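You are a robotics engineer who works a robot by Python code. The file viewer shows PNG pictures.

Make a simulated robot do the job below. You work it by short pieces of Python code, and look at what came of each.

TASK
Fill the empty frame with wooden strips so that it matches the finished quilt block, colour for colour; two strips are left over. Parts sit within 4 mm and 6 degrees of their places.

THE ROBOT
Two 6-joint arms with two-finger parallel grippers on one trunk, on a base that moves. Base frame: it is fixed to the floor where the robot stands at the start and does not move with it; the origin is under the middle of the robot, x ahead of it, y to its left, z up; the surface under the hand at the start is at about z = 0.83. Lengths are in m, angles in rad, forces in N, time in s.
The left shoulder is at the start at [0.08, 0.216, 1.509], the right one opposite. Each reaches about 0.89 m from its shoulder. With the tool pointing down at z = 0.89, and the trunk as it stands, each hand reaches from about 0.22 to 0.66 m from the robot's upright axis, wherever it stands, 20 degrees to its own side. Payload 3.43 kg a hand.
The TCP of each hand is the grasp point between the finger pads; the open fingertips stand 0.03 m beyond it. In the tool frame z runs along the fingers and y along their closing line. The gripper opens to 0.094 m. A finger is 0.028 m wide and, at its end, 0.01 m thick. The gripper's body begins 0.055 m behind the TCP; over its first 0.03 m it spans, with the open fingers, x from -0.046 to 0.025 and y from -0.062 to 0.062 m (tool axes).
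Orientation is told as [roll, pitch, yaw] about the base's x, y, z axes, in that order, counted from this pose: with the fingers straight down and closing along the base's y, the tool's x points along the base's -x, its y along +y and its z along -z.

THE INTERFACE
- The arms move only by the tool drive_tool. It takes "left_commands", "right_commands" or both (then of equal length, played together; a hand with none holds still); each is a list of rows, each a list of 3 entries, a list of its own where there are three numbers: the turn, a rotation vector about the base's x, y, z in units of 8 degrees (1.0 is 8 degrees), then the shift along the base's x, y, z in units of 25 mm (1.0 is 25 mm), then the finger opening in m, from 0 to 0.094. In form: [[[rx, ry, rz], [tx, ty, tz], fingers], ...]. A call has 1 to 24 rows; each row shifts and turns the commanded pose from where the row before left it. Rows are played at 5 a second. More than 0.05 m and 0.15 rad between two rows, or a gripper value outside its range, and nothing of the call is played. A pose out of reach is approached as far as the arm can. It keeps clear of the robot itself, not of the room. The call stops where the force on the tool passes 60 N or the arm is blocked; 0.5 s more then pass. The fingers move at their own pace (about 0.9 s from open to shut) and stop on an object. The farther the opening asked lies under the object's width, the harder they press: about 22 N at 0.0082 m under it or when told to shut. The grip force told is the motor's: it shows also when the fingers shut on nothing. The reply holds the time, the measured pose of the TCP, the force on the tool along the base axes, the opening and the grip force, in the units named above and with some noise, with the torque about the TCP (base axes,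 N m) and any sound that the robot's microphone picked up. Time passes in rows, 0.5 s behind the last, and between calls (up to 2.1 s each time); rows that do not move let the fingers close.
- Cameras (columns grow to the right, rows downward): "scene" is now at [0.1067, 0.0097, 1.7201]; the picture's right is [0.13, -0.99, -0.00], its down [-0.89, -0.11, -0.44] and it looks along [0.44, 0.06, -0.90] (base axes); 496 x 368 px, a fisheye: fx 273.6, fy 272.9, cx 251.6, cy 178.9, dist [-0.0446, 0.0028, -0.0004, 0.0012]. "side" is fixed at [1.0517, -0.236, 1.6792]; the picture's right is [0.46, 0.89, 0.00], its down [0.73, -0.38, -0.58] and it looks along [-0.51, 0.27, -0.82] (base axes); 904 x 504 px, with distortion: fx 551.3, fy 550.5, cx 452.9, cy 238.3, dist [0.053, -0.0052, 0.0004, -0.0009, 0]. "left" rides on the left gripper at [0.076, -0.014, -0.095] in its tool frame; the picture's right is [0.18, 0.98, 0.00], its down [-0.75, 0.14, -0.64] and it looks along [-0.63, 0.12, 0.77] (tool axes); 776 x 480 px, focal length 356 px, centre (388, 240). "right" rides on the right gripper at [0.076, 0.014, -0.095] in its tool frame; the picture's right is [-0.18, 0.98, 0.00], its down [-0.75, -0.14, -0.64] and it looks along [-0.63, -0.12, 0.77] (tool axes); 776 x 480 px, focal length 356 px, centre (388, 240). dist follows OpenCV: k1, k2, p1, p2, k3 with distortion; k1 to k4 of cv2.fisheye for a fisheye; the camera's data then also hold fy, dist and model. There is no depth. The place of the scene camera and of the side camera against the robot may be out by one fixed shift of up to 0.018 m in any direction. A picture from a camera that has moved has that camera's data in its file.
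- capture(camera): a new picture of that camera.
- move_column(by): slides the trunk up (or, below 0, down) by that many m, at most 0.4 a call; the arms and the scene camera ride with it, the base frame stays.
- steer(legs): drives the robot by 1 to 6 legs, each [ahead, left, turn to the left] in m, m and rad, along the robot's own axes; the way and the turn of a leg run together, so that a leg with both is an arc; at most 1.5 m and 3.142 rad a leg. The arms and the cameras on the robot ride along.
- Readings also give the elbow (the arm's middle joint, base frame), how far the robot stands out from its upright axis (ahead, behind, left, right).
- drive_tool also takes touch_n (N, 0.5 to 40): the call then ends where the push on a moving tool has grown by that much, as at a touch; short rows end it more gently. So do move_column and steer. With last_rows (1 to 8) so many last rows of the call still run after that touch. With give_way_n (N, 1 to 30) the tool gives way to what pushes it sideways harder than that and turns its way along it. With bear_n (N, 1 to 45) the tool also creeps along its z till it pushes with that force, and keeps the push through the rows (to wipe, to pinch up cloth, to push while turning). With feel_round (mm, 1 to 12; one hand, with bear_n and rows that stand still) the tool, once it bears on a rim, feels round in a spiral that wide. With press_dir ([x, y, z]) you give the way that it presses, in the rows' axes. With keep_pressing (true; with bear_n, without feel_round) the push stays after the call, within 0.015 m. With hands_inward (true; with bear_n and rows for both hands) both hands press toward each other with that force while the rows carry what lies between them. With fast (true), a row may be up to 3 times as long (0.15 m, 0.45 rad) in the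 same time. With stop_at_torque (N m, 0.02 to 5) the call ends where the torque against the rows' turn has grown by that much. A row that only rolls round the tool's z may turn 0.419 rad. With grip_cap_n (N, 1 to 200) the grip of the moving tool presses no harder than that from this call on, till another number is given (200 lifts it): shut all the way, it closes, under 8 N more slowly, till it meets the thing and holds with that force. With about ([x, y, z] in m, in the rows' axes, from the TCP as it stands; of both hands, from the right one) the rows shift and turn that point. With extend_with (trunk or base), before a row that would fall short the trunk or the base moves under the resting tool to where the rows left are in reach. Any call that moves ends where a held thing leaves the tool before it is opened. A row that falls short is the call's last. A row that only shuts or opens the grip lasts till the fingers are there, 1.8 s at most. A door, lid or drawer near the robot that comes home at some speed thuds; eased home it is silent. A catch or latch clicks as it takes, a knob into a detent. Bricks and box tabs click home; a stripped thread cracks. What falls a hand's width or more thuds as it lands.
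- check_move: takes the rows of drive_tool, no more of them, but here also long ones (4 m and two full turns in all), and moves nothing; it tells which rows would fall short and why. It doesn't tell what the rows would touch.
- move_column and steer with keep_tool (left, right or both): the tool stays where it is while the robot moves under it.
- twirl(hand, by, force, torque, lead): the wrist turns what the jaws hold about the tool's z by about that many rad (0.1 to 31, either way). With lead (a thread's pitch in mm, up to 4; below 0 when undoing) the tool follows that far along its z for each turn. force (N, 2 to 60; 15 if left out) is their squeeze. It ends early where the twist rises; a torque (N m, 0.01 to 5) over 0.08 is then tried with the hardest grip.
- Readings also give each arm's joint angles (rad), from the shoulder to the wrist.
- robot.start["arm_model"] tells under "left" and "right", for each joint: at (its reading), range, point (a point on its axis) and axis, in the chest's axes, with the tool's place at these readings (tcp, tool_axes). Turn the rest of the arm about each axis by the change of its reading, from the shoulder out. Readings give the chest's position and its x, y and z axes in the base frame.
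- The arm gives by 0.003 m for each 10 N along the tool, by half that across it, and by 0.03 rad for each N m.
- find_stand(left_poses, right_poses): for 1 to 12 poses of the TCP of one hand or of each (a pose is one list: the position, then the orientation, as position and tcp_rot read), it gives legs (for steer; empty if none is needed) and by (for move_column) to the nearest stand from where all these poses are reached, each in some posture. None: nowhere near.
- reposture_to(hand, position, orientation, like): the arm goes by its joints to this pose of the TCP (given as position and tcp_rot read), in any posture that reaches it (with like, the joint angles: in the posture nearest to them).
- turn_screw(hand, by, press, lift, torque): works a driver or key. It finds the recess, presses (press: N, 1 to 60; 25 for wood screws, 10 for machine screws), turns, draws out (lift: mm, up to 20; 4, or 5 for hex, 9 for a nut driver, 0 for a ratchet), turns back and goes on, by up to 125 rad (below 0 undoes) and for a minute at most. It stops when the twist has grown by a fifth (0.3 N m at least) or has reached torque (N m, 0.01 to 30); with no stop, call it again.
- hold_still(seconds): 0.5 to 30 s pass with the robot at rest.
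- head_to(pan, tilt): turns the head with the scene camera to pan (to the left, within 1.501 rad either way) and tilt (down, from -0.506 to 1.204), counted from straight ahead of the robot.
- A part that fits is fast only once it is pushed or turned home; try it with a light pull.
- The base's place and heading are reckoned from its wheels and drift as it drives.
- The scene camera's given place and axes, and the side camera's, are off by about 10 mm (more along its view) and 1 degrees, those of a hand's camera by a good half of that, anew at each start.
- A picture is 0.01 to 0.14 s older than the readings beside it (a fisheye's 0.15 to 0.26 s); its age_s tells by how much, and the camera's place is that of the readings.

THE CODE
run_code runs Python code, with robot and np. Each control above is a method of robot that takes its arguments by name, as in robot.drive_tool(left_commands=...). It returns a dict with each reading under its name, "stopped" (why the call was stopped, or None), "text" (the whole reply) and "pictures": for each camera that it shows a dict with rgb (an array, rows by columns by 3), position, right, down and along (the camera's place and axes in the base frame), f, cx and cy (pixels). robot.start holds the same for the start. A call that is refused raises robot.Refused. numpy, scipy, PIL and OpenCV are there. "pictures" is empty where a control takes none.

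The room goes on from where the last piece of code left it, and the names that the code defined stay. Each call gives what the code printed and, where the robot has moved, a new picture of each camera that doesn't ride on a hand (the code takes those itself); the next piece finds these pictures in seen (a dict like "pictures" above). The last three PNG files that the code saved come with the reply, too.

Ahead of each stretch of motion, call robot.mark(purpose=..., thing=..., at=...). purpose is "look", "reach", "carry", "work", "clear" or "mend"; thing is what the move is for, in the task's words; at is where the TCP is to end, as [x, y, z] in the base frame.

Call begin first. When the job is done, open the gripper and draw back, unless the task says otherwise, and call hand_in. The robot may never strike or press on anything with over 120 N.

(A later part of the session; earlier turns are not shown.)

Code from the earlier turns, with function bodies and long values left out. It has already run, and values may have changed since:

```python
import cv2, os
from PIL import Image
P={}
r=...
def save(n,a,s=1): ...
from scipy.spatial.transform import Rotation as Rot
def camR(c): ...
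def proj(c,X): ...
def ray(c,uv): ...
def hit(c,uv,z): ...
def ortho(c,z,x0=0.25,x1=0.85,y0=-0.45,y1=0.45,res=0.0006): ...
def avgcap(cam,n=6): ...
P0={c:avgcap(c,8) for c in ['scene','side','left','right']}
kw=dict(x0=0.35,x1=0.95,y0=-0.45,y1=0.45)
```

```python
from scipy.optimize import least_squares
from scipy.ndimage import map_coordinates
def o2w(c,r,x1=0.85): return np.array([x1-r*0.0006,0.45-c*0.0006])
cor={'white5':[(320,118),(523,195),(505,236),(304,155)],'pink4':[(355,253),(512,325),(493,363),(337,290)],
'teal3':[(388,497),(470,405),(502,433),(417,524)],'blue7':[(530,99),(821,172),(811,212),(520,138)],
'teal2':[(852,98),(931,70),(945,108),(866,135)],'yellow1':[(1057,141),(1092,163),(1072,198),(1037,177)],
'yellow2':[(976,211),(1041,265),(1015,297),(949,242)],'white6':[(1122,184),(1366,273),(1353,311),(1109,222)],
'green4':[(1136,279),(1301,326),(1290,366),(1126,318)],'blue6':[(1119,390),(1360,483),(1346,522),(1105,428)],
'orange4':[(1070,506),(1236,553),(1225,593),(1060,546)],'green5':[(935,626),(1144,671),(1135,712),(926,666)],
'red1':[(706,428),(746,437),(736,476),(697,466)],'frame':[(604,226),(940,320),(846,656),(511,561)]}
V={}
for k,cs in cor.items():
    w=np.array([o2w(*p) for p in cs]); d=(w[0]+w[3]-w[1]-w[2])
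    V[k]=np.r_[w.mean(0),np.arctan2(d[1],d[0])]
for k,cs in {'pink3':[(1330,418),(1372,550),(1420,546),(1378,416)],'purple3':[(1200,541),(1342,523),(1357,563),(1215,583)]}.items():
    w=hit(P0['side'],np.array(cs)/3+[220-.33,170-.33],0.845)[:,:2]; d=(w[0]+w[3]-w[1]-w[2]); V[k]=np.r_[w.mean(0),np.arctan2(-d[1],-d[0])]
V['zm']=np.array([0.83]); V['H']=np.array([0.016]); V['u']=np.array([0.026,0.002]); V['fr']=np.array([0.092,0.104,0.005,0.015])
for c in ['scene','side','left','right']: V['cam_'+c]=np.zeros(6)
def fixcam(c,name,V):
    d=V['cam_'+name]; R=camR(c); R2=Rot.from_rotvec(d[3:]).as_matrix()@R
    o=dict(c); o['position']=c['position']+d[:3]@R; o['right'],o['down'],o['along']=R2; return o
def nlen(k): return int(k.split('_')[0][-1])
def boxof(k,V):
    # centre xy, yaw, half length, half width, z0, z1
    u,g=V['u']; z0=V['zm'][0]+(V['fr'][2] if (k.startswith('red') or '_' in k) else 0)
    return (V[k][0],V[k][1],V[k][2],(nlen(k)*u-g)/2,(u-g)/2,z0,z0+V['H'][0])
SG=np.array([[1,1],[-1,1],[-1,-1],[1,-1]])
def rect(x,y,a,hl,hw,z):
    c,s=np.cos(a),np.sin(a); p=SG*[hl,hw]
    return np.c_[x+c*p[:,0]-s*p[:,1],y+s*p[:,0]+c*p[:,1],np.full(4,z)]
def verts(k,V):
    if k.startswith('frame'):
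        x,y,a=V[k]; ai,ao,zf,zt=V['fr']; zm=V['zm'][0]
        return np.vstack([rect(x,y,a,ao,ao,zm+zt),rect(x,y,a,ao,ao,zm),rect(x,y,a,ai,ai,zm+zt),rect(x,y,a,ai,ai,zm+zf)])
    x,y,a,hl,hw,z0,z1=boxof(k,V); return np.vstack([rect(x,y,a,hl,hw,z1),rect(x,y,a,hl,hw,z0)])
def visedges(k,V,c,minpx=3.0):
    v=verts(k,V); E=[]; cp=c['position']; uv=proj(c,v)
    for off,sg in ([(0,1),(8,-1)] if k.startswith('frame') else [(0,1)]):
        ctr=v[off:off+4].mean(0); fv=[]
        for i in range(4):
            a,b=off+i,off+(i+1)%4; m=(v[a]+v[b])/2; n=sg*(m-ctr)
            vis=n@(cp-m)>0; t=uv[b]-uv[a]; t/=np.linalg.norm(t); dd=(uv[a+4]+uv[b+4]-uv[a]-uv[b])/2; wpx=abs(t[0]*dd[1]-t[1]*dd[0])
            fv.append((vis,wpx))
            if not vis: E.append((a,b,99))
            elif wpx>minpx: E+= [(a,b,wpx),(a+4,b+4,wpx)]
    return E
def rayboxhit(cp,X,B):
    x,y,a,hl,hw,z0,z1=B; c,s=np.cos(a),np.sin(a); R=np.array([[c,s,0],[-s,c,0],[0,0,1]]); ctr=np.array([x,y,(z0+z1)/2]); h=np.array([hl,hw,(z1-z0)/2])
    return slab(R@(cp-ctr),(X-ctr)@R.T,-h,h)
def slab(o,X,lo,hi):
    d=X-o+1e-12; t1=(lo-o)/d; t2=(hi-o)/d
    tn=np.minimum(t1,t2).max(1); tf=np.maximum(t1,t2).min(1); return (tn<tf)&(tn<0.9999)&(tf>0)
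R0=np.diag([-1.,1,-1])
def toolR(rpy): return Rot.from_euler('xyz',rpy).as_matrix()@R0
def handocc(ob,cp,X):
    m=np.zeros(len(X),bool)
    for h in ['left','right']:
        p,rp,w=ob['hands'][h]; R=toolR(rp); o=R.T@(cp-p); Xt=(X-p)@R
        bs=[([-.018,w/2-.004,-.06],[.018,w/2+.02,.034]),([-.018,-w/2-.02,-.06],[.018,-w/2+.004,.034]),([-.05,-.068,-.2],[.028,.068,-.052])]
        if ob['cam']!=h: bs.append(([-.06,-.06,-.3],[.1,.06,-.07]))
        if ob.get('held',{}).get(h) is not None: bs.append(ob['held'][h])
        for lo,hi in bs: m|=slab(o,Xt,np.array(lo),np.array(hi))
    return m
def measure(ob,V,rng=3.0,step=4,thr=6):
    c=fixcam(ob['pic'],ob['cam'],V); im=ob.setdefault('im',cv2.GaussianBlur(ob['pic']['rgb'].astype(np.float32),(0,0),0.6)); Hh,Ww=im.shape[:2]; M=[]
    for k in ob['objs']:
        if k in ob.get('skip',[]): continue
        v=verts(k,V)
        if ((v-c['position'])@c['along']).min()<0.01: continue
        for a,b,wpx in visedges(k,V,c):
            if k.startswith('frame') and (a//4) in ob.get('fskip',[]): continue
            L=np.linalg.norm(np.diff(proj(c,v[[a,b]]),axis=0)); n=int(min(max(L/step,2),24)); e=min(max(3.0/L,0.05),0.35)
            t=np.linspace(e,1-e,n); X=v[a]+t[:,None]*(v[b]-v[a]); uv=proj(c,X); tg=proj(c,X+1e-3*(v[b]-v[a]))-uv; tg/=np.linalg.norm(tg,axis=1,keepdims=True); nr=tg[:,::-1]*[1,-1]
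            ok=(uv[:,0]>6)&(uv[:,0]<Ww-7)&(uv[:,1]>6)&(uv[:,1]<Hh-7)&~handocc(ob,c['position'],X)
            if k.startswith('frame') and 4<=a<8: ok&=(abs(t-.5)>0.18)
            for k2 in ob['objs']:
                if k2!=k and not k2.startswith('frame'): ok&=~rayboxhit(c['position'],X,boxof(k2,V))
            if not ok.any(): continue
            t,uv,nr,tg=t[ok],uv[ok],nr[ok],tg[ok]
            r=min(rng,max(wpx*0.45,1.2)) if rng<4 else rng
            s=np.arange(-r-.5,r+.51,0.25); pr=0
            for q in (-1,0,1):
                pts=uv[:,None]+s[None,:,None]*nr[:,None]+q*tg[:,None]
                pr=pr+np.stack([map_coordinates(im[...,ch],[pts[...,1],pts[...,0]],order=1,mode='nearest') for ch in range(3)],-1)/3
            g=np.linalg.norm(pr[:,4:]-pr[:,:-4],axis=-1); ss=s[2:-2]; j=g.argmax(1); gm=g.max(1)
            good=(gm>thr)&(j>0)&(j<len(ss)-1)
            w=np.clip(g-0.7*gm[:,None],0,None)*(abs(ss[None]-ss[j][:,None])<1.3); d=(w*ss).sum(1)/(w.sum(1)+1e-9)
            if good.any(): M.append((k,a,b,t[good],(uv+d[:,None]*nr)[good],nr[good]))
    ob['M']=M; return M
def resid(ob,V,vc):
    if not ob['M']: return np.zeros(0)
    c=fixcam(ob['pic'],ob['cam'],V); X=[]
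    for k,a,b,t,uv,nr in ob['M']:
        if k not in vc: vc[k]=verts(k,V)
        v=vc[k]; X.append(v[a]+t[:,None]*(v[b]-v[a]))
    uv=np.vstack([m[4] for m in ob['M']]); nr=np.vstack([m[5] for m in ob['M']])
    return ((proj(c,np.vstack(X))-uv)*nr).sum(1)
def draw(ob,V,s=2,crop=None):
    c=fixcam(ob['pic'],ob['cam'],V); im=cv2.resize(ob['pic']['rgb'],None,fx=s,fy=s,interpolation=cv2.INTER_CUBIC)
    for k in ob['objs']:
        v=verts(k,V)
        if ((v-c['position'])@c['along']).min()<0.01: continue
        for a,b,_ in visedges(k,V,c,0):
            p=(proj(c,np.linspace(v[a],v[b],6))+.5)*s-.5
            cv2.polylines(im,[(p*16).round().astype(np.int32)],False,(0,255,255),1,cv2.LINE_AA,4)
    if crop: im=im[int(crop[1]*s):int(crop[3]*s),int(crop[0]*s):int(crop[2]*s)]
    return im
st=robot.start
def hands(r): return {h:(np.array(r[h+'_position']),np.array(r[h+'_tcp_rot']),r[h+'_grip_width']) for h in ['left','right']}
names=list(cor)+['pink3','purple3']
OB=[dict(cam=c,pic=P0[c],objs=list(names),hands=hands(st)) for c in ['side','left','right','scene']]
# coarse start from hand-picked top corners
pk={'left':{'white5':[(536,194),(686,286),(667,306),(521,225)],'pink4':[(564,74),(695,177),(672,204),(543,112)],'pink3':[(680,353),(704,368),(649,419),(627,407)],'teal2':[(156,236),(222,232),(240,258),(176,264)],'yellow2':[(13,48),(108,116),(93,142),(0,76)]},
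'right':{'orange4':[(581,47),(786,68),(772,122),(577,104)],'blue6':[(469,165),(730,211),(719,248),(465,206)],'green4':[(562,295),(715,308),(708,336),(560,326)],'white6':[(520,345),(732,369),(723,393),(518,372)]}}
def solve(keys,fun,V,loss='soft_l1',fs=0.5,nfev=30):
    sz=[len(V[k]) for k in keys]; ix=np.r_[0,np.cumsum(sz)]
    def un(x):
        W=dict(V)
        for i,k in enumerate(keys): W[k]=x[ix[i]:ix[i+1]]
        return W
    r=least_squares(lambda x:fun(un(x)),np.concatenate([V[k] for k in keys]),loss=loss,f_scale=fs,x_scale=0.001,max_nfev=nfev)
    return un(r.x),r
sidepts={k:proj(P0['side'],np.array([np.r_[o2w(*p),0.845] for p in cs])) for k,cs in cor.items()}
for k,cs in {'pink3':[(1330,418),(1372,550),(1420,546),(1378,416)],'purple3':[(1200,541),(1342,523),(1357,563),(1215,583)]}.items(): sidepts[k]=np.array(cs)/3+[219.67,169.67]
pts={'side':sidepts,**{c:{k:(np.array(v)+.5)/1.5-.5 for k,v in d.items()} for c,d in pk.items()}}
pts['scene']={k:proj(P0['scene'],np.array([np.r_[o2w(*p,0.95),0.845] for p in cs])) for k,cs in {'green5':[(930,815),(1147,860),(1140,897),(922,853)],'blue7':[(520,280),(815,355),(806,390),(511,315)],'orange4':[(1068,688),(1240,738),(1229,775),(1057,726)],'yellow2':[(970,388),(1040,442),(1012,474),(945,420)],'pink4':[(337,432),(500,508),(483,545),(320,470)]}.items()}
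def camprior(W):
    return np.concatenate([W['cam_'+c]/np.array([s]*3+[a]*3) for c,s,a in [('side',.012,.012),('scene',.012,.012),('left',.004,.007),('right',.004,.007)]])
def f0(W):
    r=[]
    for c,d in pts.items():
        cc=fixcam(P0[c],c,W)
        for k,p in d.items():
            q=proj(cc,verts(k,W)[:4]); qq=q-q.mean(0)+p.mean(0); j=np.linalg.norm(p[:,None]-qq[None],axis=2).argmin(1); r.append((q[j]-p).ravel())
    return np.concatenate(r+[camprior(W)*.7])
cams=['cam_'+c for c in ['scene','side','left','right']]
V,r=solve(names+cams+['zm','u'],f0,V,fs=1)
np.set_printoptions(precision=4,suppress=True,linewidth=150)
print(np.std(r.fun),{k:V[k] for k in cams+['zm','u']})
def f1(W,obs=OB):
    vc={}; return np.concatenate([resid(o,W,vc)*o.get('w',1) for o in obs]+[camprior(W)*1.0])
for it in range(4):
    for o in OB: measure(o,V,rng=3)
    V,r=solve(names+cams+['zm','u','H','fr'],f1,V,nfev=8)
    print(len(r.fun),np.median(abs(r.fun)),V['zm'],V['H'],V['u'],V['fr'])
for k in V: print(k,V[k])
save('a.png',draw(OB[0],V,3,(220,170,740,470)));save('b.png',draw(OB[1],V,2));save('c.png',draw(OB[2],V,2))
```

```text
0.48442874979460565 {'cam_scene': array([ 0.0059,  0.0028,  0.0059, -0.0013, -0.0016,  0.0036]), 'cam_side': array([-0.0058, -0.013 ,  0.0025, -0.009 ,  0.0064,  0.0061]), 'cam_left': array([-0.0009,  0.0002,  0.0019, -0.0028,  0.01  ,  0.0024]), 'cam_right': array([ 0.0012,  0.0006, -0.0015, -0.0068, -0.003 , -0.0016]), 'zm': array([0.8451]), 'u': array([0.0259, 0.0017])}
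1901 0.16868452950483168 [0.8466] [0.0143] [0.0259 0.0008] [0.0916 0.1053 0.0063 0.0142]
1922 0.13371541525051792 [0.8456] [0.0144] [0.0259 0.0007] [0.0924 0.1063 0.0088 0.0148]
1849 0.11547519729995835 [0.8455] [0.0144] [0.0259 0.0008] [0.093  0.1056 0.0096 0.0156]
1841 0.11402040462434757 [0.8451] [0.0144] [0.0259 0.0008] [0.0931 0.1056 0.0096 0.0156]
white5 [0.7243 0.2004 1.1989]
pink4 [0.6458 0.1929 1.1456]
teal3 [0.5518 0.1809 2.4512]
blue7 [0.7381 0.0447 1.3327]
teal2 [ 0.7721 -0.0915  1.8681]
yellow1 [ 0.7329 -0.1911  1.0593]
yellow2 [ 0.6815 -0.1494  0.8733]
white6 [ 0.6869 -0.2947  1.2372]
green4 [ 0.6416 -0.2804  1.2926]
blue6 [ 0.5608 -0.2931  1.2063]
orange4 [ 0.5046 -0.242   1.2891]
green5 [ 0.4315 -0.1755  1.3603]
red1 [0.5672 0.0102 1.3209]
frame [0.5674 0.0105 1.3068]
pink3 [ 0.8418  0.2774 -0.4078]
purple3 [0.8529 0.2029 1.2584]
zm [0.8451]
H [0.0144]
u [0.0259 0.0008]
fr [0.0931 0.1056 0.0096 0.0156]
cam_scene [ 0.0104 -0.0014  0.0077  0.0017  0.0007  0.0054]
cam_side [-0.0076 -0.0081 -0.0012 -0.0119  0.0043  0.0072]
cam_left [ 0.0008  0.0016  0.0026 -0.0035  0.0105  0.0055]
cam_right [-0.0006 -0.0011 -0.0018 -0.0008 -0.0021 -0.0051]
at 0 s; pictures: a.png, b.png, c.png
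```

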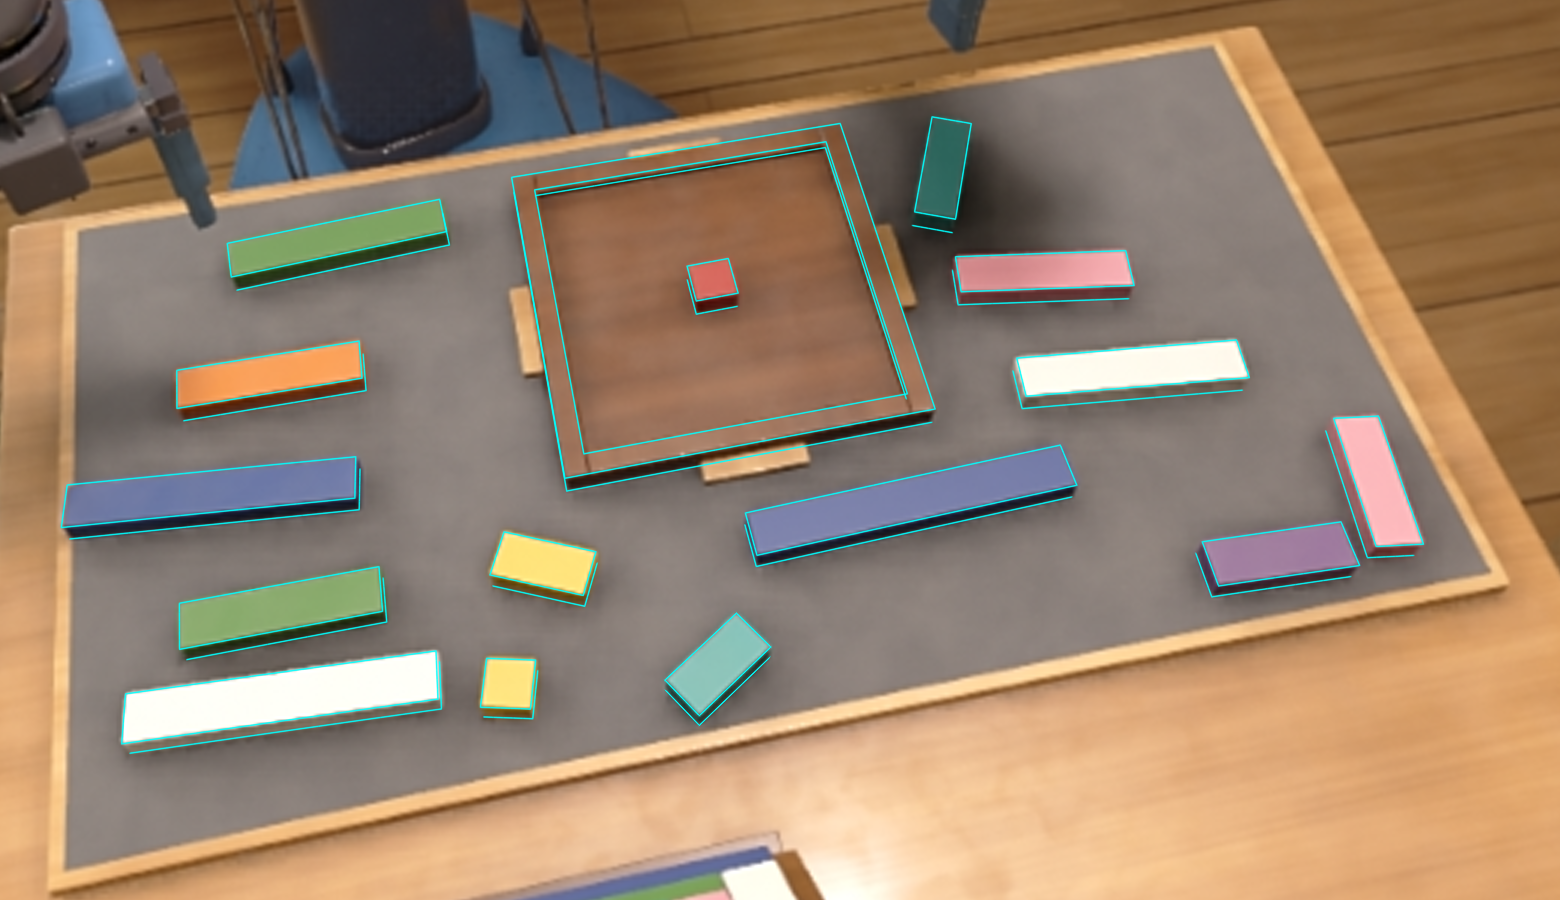

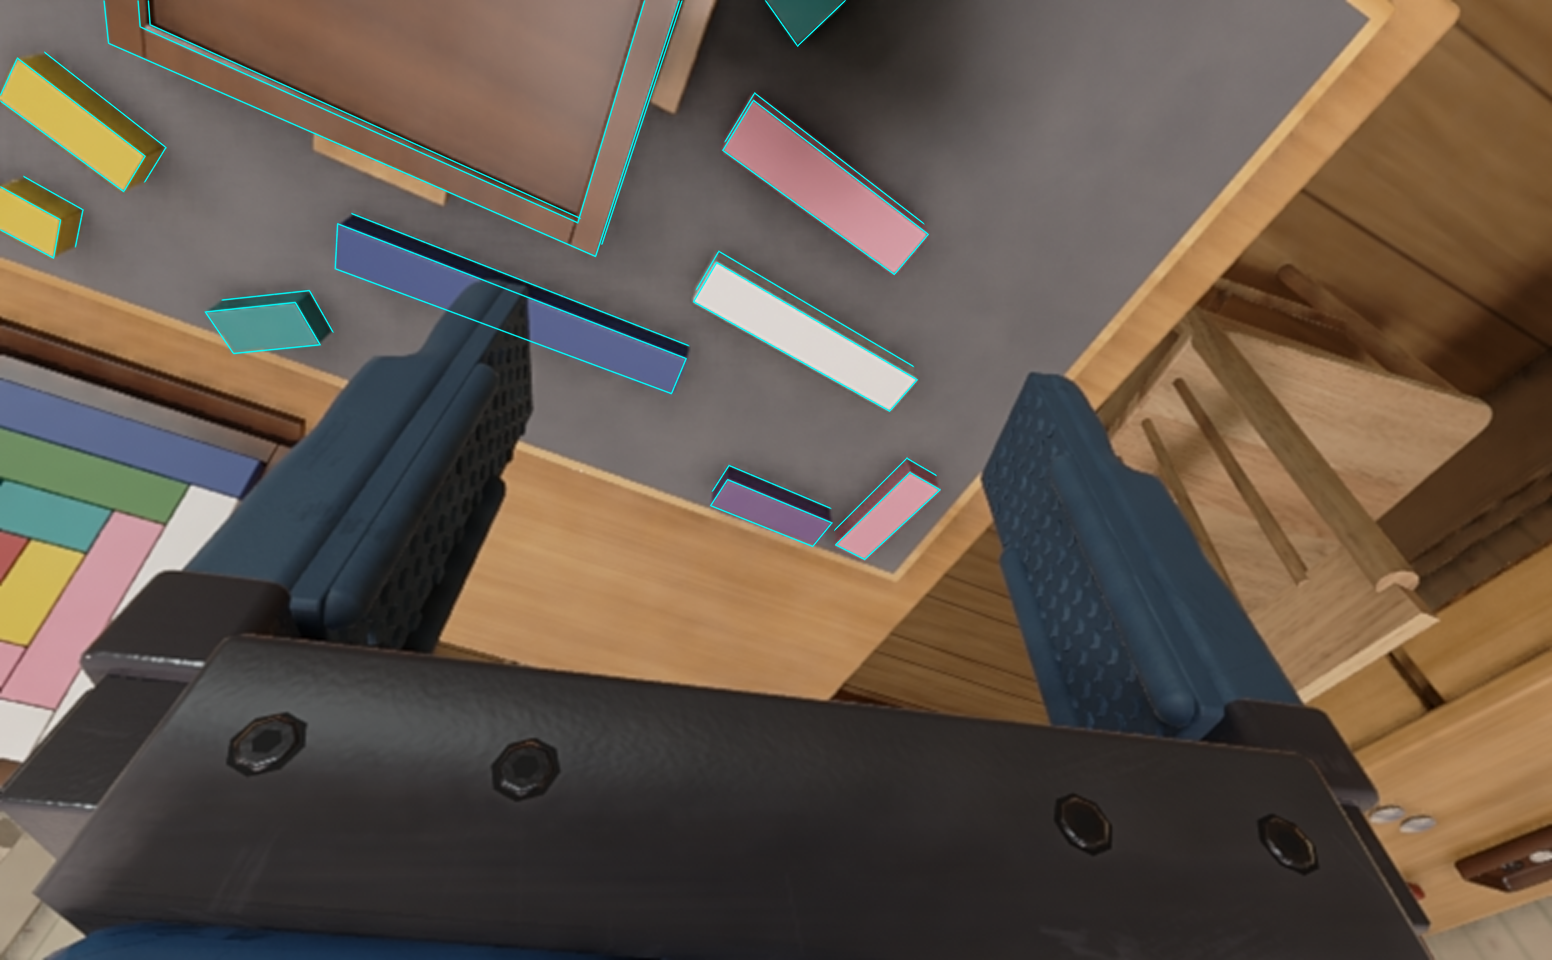

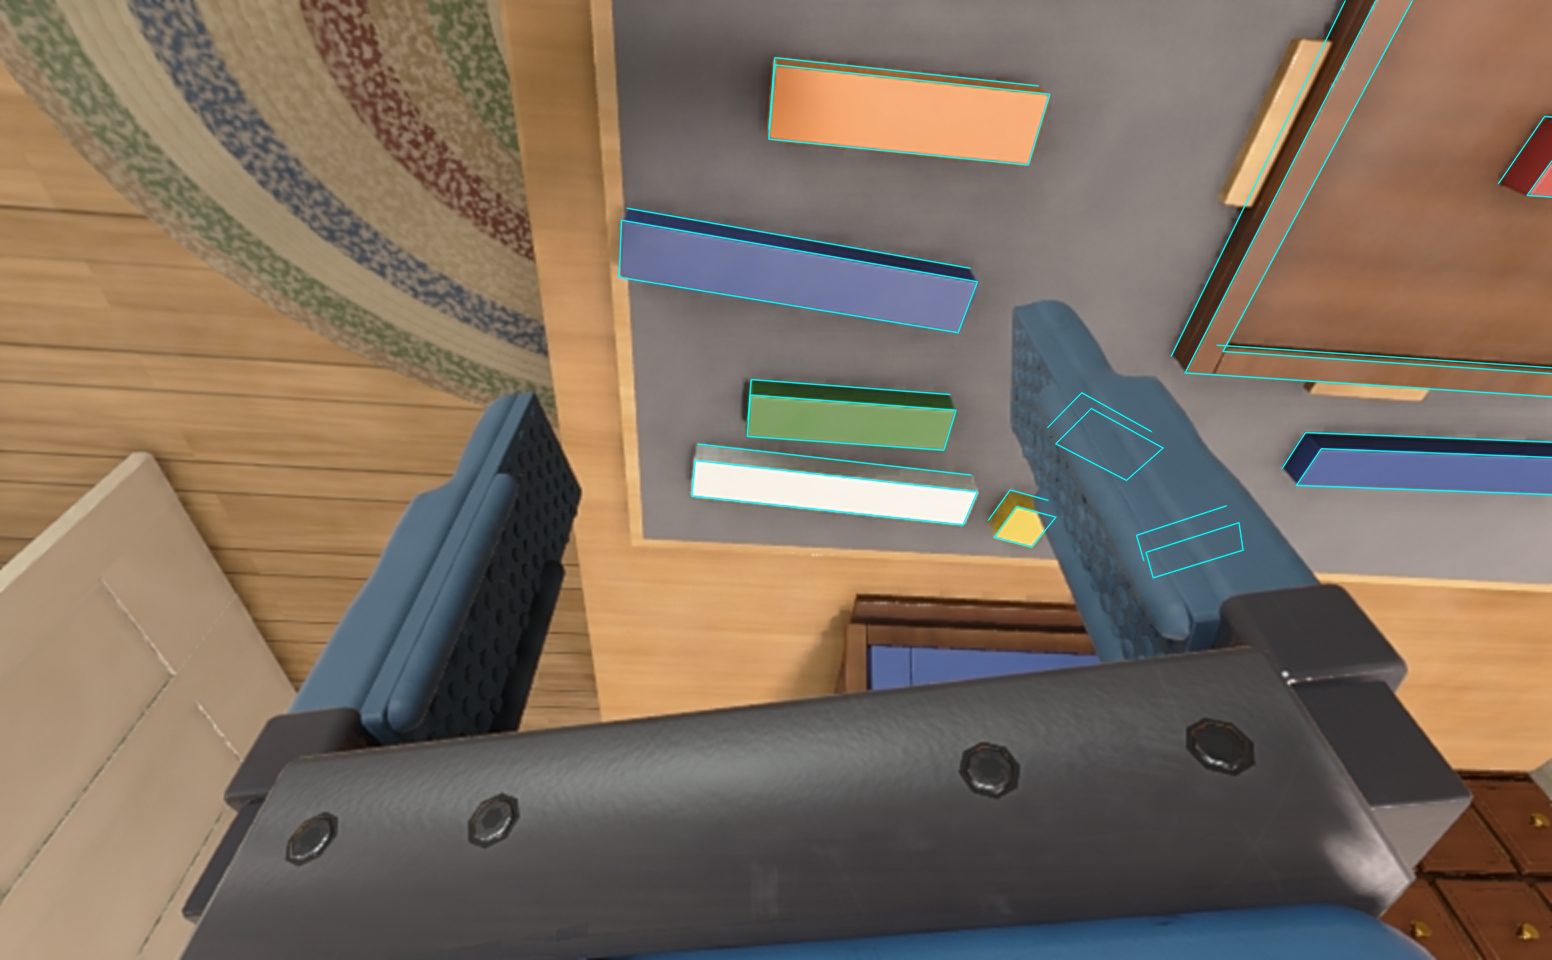

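```python
fy=V['frame'][2]-np.pi/2
def pose(k,yaw,z=0.88): return [float(V[k][0]),float(V[k][1]),z,0,0,float(yaw)]
L=[pose('pink3',V['pink3'][2]-np.pi/2),pose('white5',V['white5'][2]-np.pi),pose('pink4',V['pink4'][2]-np.pi),pose('teal3',V['teal3'][2]-np.pi/2),pose('blue7',V['blue7'][2]-np.pi),pose('frame',fy),pose('frame',fy,0.95),pose('pink3',V['pink3'][2]-np.pi/2,0.94)]
Rr=[pose(k,V[k][2]) for k in ['white6','green4','blue6','green5']]+[pose(k,V[k][2]-np.pi/2) for k in ['yellow1','yellow2','teal2']]+[pose('frame',fy),pose('frame',fy,0.95),pose('green5',V['green5'][2],0.95)]
print(robot.find_stand(left_poses=L,right_poses=Rr))
print(robot.find_stand(left_poses=L[:1]))
save('a.png',P0['side']['rgb'][0:260,200:520],4); save('b.png',P0['scene']['rgb'][150:330,130:400],5)
ims=[]
for i,h in [(1,'left'),(2,'right')]:
    c=fixcam(P0[h],h,V); p,rp,w=OB[i]['hands'][h]; R=toolR(rp); s=4
    im=cv2.resize(c['rgb'],None,fx=s,fy=s,interpolation=cv2.INTER_CUBIC); im=(255*(im/255)**0.6).astype(np.uint8); row=[]
    for sy in (-1,1):
        q=proj(c,p+np.array([[.014,sy*.047,0],[.014,sy*.047,.03],[-.014,sy*.047,.03],[-.014,sy*.047,0]])@R.T); qq=((q+.5)*s-.5)
        cv2.polylines(im,[qq.round().astype(np.int32)],False,(255,255,0),1,cv2.LINE_AA)
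        m=qq.mean(0).astype(int); row.append(im[m[1]-250:m[1]+250,m[0]-300:m[0]+300])
    ims.append(np.hstack(row))
save('c.png',np.vstack(ims))
```

```text
{'stopped': None, 'text': 'legs: None\nby: None', 'legs': None, 'by': None, 'pictures': {}}
{'stopped': None, 'text': 'legs: [[0.15, 0.3, 0.0], [0.0, 0.0, -1.047]]\nby: -0.2', 'legs': [[0.15, 0.3, 0.0], [0.0, 0.0, -1.047]], 'by': -0.2, 'pictures': {}}
at 0 s; pictures: scene, side, a.png, b.png, c.png
```

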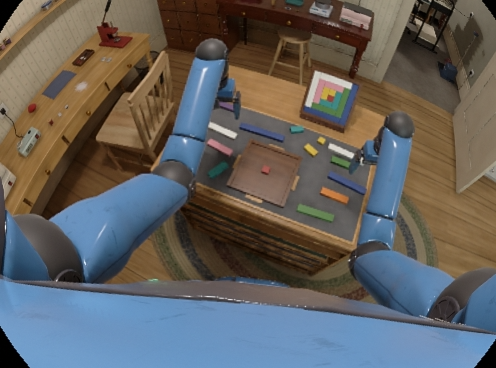

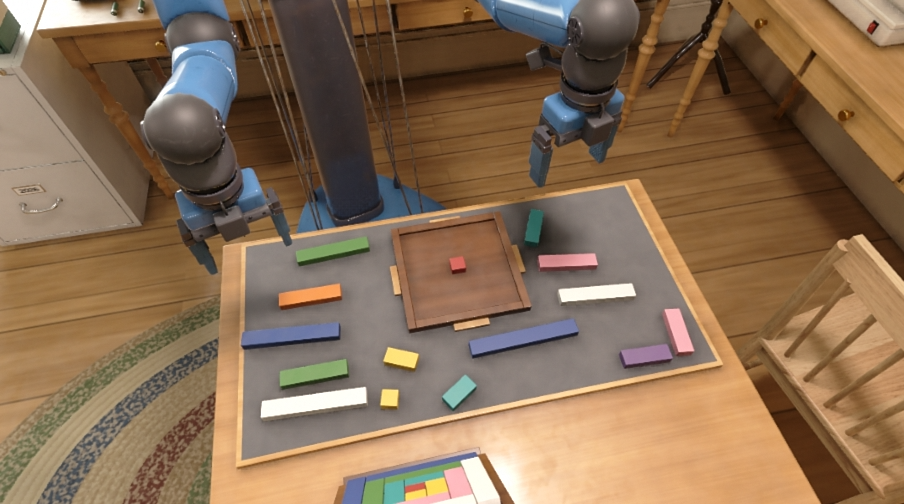

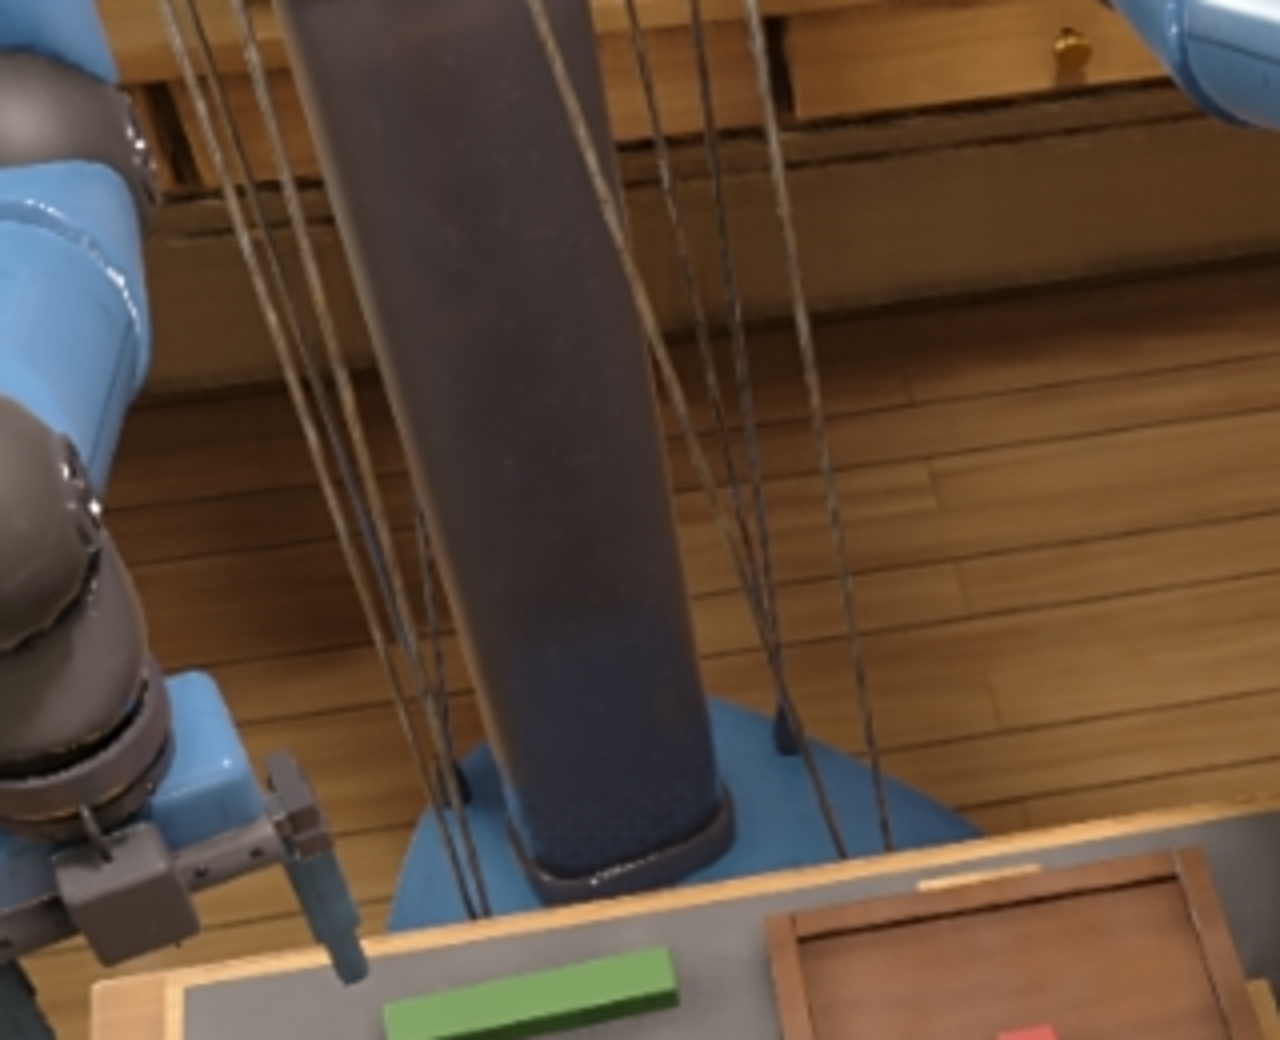

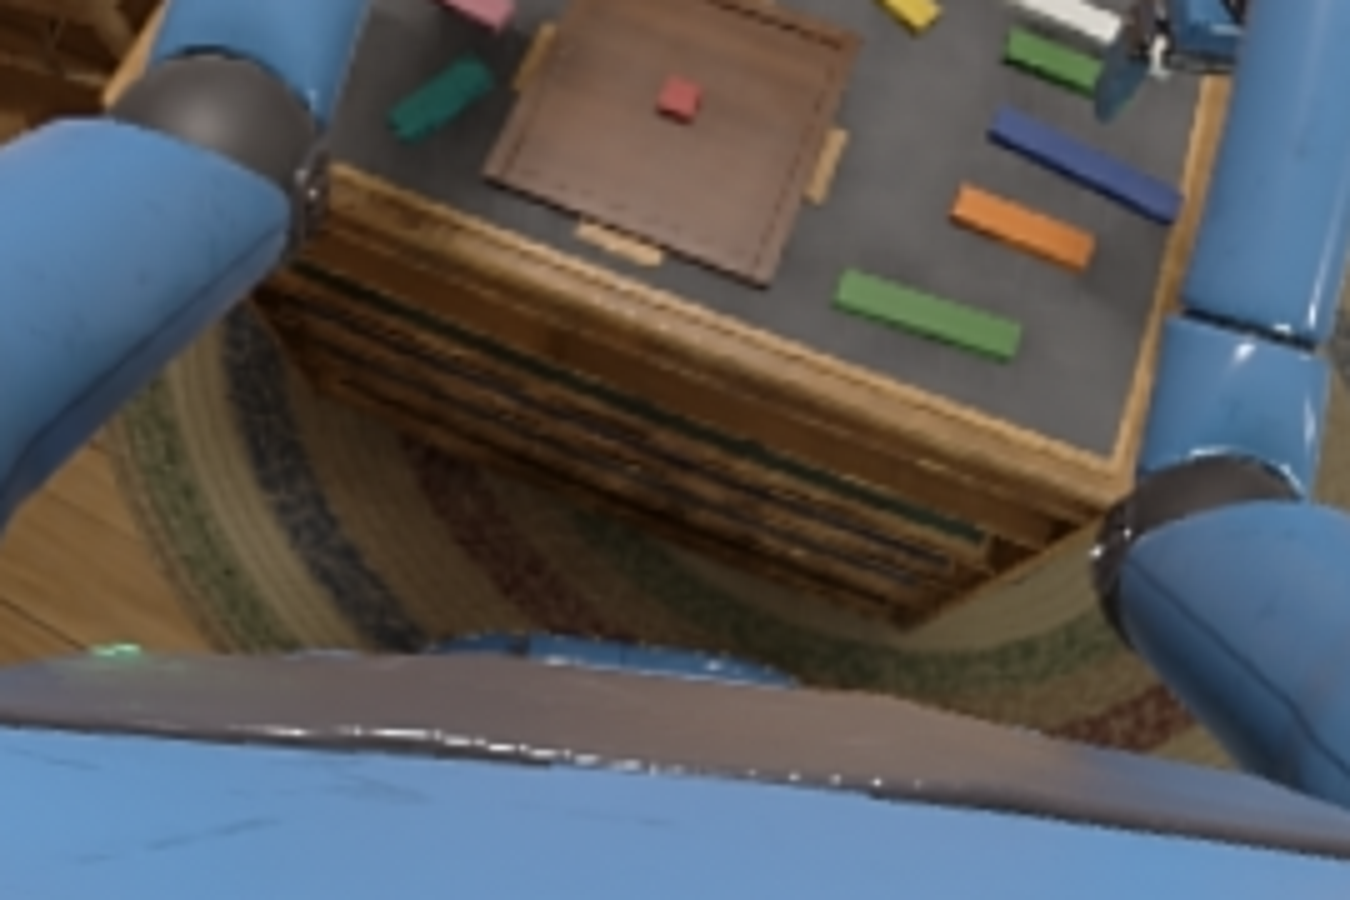

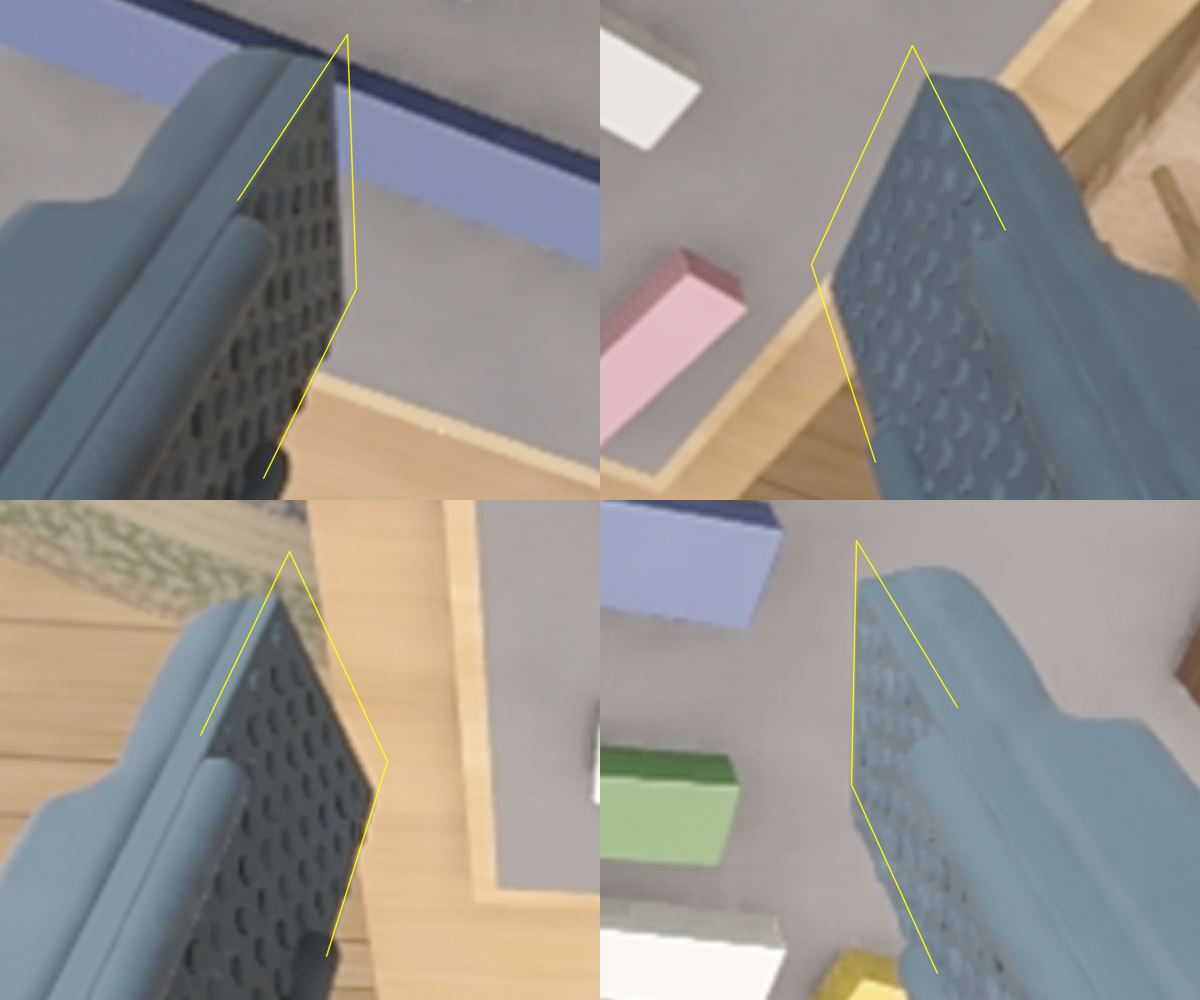

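```python
cs=fixcam(P0['scene'],'scene',V); cd=fixcam(P0['side'],'side',V)
sp=lambda p: np.array(p)/5+[130,150]
for z in (0.15,0.25,0.35): print('base front',z,hit(cs,sp([(430,650),(520,634),(620,636),(720,655),(800,685)]),z)[:,:2].round(3).tolist())
nn=np.array([np.cos(fy),np.sin(fy)]); ll=np.array([-nn[1],nn[0]])
def stt(p): p=np.atleast_2d(p)[:,:2]; return np.c_[p@nn,p@ll].round(3).tolist()
print('table edge',stt(hit(cs,sp([(330,195),(700,350),(1110,510)]),0.833)))
print('foot',stt(hit(cs,sp([(320,392),(900,632)]),0.0)))
print('green line',stt(hit(cs,sp([(300,268),(980,540)]),0.65)))
sq=lambda p: np.array(p)/4+[200,0]
for z in (0.15,0.25,0.35): print('base side',z,hit(cd,sq([(388,925),(410,840),(480,750),(715,700),(850,755),(980,830),(620,895)]),z)[:,:2].round(3).tolist())
def grid(im,x0,x1,y0,y1,res):
    im=im.copy()
    for x in np.arange(-1,1.1,.1): r=int((x1-x)/res); cv2.line(im,(0,r),(im.shape[1],r),(255,255,0) if abs(x)<.01 else (200,200,200),1)
    for y in np.arange(-1,1.1,.1): r=int((y1-y)/res); cv2.line(im,(r,0),(r,im.shape[0]),(255,255,0) if abs(y)<.01 else (200,200,200),1)
    return im
kw=dict(x0=-.5,x1=.7,y0=-.5,y1=.7,res=0.0016)
save('a.png',np.hstack([grid(ortho(cd,0.25,**kw),**kw),grid(ortho(cs,0.25,**kw),**kw)]))
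save('b.png',P0['scene']['rgb'],3)
```

```text
base front 0.15 [[0.211, 0.214], [0.246, 0.116], [0.259, 0.003], [0.251, -0.112], [0.225, -0.207]]
base front 0.25 [[0.204, 0.2], [0.237, 0.108], [0.25, 0.003], [0.242, -0.105], [0.217, -0.194]]
base front 0.35 [[0.198, 0.187], [0.229, 0.101], [0.241, 0.003], [0.233, -0.098], [0.21, -0.18]]
table edge [[0.393, 0.362], [0.388, 0.078], [0.383, -0.229]]
foot [[0.402, 0.56], [0.394, -0.253]]
green line [[0.381, 0.424], [0.379, -0.183]]
base side 0.15 [[-0.218, -0.202], [-0.301, -0.156], [-0.374, -0.066], [-0.335, 0.149], [-0.216, 0.234], [-0.082, 0.301], [-0.159, -0.013]]
base side 0.25 [[-0.136, -0.205], [-0.213, -0.161], [-0.282, -0.077], [-0.245, 0.124], [-0.134, 0.203], [-0.009, 0.266], [-0.081, -0.027]]
base side 0.35 [[-0.054, -0.207], [-0.125, -0.167], [-0.189, -0.089], [-0.155, 0.099], [-0.052, 0.172], [0.064, 0.23], [-0.002, -0.042]]
at 0 s; pictures: a.png, b.png
```

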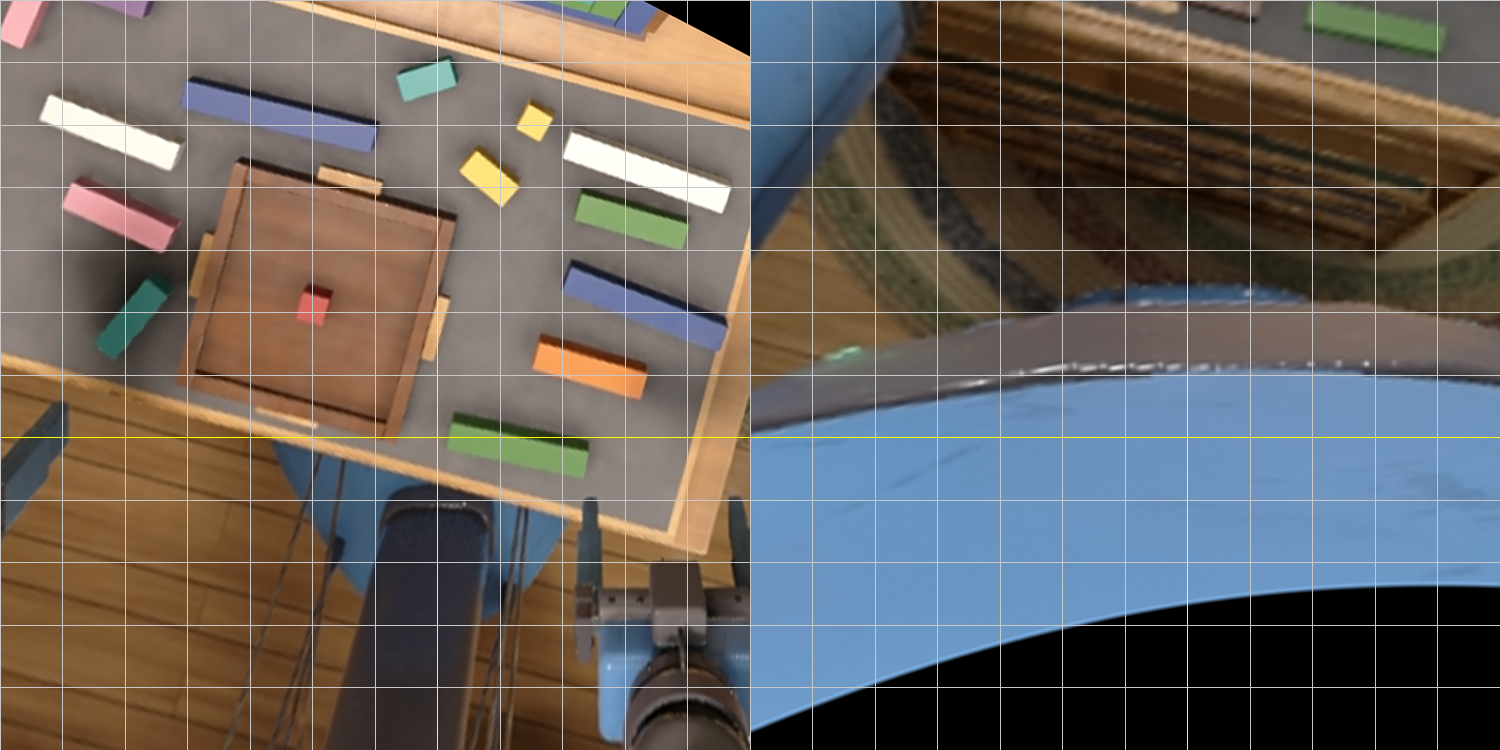

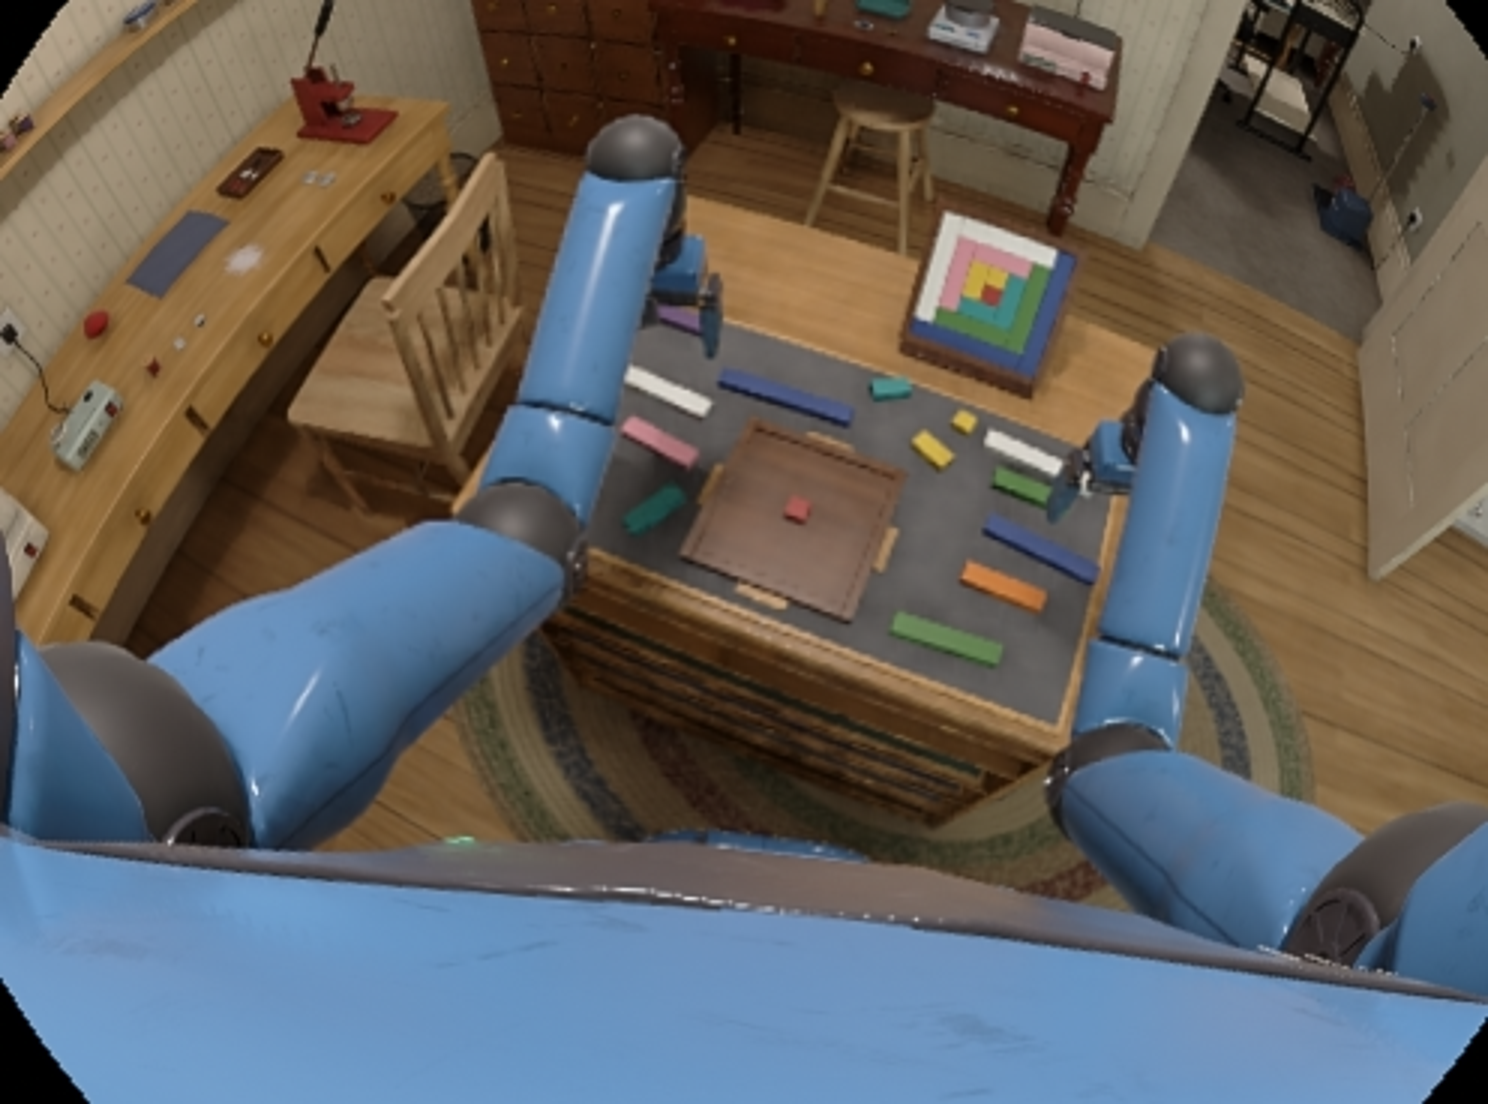

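```python
AM=robot.start['arm_model']
def fk(h,q):
    m=AM[h]; p=np.array(m['tcp']); R=np.array(m['tool_axes']).T
    for i in range(6,-1,-1):
        ax=np.array(m['axis'][i])
        if not ax.any(): continue
        Q=Rot.from_rotvec(ax/np.linalg.norm(ax)*(q[i]-m['at'][i])).as_matrix(); o=np.array(m['point'][i]); p=o+Q@(p-o); R=Q@R
    return p,R
m=AM['left']; S_,E_,W_=[np.array(m['point'][i]) for i in (1,3,5)]
L1=np.linalg.norm(E_-S_);L2=np.linalg.norm(W_-E_)
e1=np.arcsin((E_-S_)[2]/L1);e2=np.arcsin((W_-E_)[2]/L2)
def ik2(r,dz):
    D=np.hypot(r,dz)
    if D>L1+L2: return D,np.nan,np.nan,np.nan
    b=np.arccos((D*D-L1*L1-L2*L2)/(2*L1*L2)); a1=np.arctan2(dz,r)-np.arctan2(L2*np.sin(b),L1+L2*np.cos(b)); a2=a1+b
    return D,m['at'][1]+a1-e1,m['at'][3]+b-(e2-e1),m['at'][5]-(a2-e2)
print(L1,L2)
PL={'yellow1':(1,0,1),'yellow2':(.5,1,0),'teal2':(-1,.5,1),'teal3':(0,-1,0),'pink3':(2,0,1),'pink4':(.5,2,0),'green4':(-2,.5,1),'green5':(0,-2,0),'white5':(3,0,1),'white6':(.5,3,0),'blue6':(-3,.5,1),'blue7':(0,-3,0)}
HAND={k:('left' if k in['teal3','pink3','pink4','white5','blue7'] else 'right') for k in PL}
fc=np.array(stt(V['frame'])[0])
for s0,t0,zs in [(0.085,0.2,1.35),(0.085,0.2,1.33)]:
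    print(s0,t0,zs)
    for k in PL:
        sh=np.array([s0+.08,t0+(.216 if HAND[k]=='left' else -.216)])
        r1=np.linalg.norm(np.array(stt(V[k])[0])-sh); r2=np.linalg.norm(fc+np.array(PL[k][:2])*.026-sh)
        print(k,round(r1,3),round(r2,3),np.round(ik2(r1,.872+.205-zs),3),np.round(ik2(r1,.93+.205-zs)[3],3),np.round(ik2(r2,.93+.205-zs)[3],3))
a=[robot.capture(camera='right') for i in range(3)]
print([x['pictures']['right']['position'] for x in a],a[0].keys(), np.std(a[0]['pictures']['right']['rgb'].astype(float)-a[1]['pictures']['right']['rgb']))
print(stt(hit(cs,[(120,167),(150,168)],0)),stt(hit(cs,[(130,101)],0.85)))
```

```text
0.3642850806717179 0.31970323739368045
0.085 0.2 1.35
yellow1 0.592 0.442 [ 0.652  0.751  0.83  -1.581] -1.766 -2.068
yellow2 0.534 0.441 [ 0.6    0.53   1.221 -1.752] -1.917 -2.069
teal2 0.618 0.4 [ 0.675  0.903  0.538 -1.441] -1.67 -2.114
teal3 0.334 0.474 [ 0.432 -0.026  1.998 -1.973] -2.16 -2.024
pink3 0.579 0.503 [ 0.64   0.693  0.937 -1.63 ] -1.806 -1.977
pink4 0.413 0.444 [ 0.495  0.182  1.746 -1.929] -2.102 -2.066
green4 0.535 0.378 [ 0.601  0.533  1.217 -1.75 ] -1.915 -2.133
green5 0.3 0.399 [ 0.405 -0.12   2.096 -1.976] -2.171 -2.115
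white5 0.483 0.526 [ 0.555  0.376  1.469 -1.845] -2.01 -1.935
white6 0.582 0.467 [ 0.643  0.704  0.918 -1.622] -1.799 -2.035
blue6 0.469 0.355 [ 0.543  0.335  1.53  -1.866] -2.032 -2.149
blue7 0.565 0.507 [ 0.628  0.638  1.035 -1.674] -1.844 -1.97
0.085 0.2 1.33
yellow1 0.592 0.442 [ 0.644  0.745  0.905 -1.65 ] -1.822 -2.126
yellow2 0.534 0.441 [ 0.591  0.536  1.274 -1.81 ] -1.97 -2.127
teal2 0.618 0.4 [ 0.667  0.874  0.659 -1.533] -1.731 -2.174
teal3 0.334 0.474 [ 0.419 -0.008  2.045 -2.037] -2.226 -2.079
pink3 0.579 0.503 [ 0.632  0.691  1.003 -1.694] -1.861 -2.031
pink4 0.413 0.444 [ 0.484  0.197  1.791 -1.989] -2.161 -2.123
green4 0.535 0.378 [ 0.592  0.539  1.27  -1.809] -1.969 -2.195
green5 0.3 0.399 [ 0.392 -0.102  2.144 -2.042] -2.241 -2.175
white5 0.483 0.526 [ 0.545  0.386  1.516 -1.903] -2.065 -1.988
white6 0.582 0.467 [ 0.634  0.701  0.985 -1.686] -1.854 -2.09
blue6 0.469 0.355 [ 0.533  0.347  1.577 -1.924] -2.087 -2.213
blue7 0.565 0.507 [ 0.619  0.64   1.095 -1.735] -1.898 -2.024
[array([ 0.4314, -0.2791,  1.1544]), array([ 0.4314, -0.2791,  1.1544]), array([ 0.4314, -0.2791,  1.1544])] dict_keys(['stopped', 'text', 'taken', 'pictures']) 1.1040450457551172
[[0.58, 1.343], [0.673, 1.09]] [[0.654, 0.872]]
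at 0 s; pictures: none, as the robot has not moved
```

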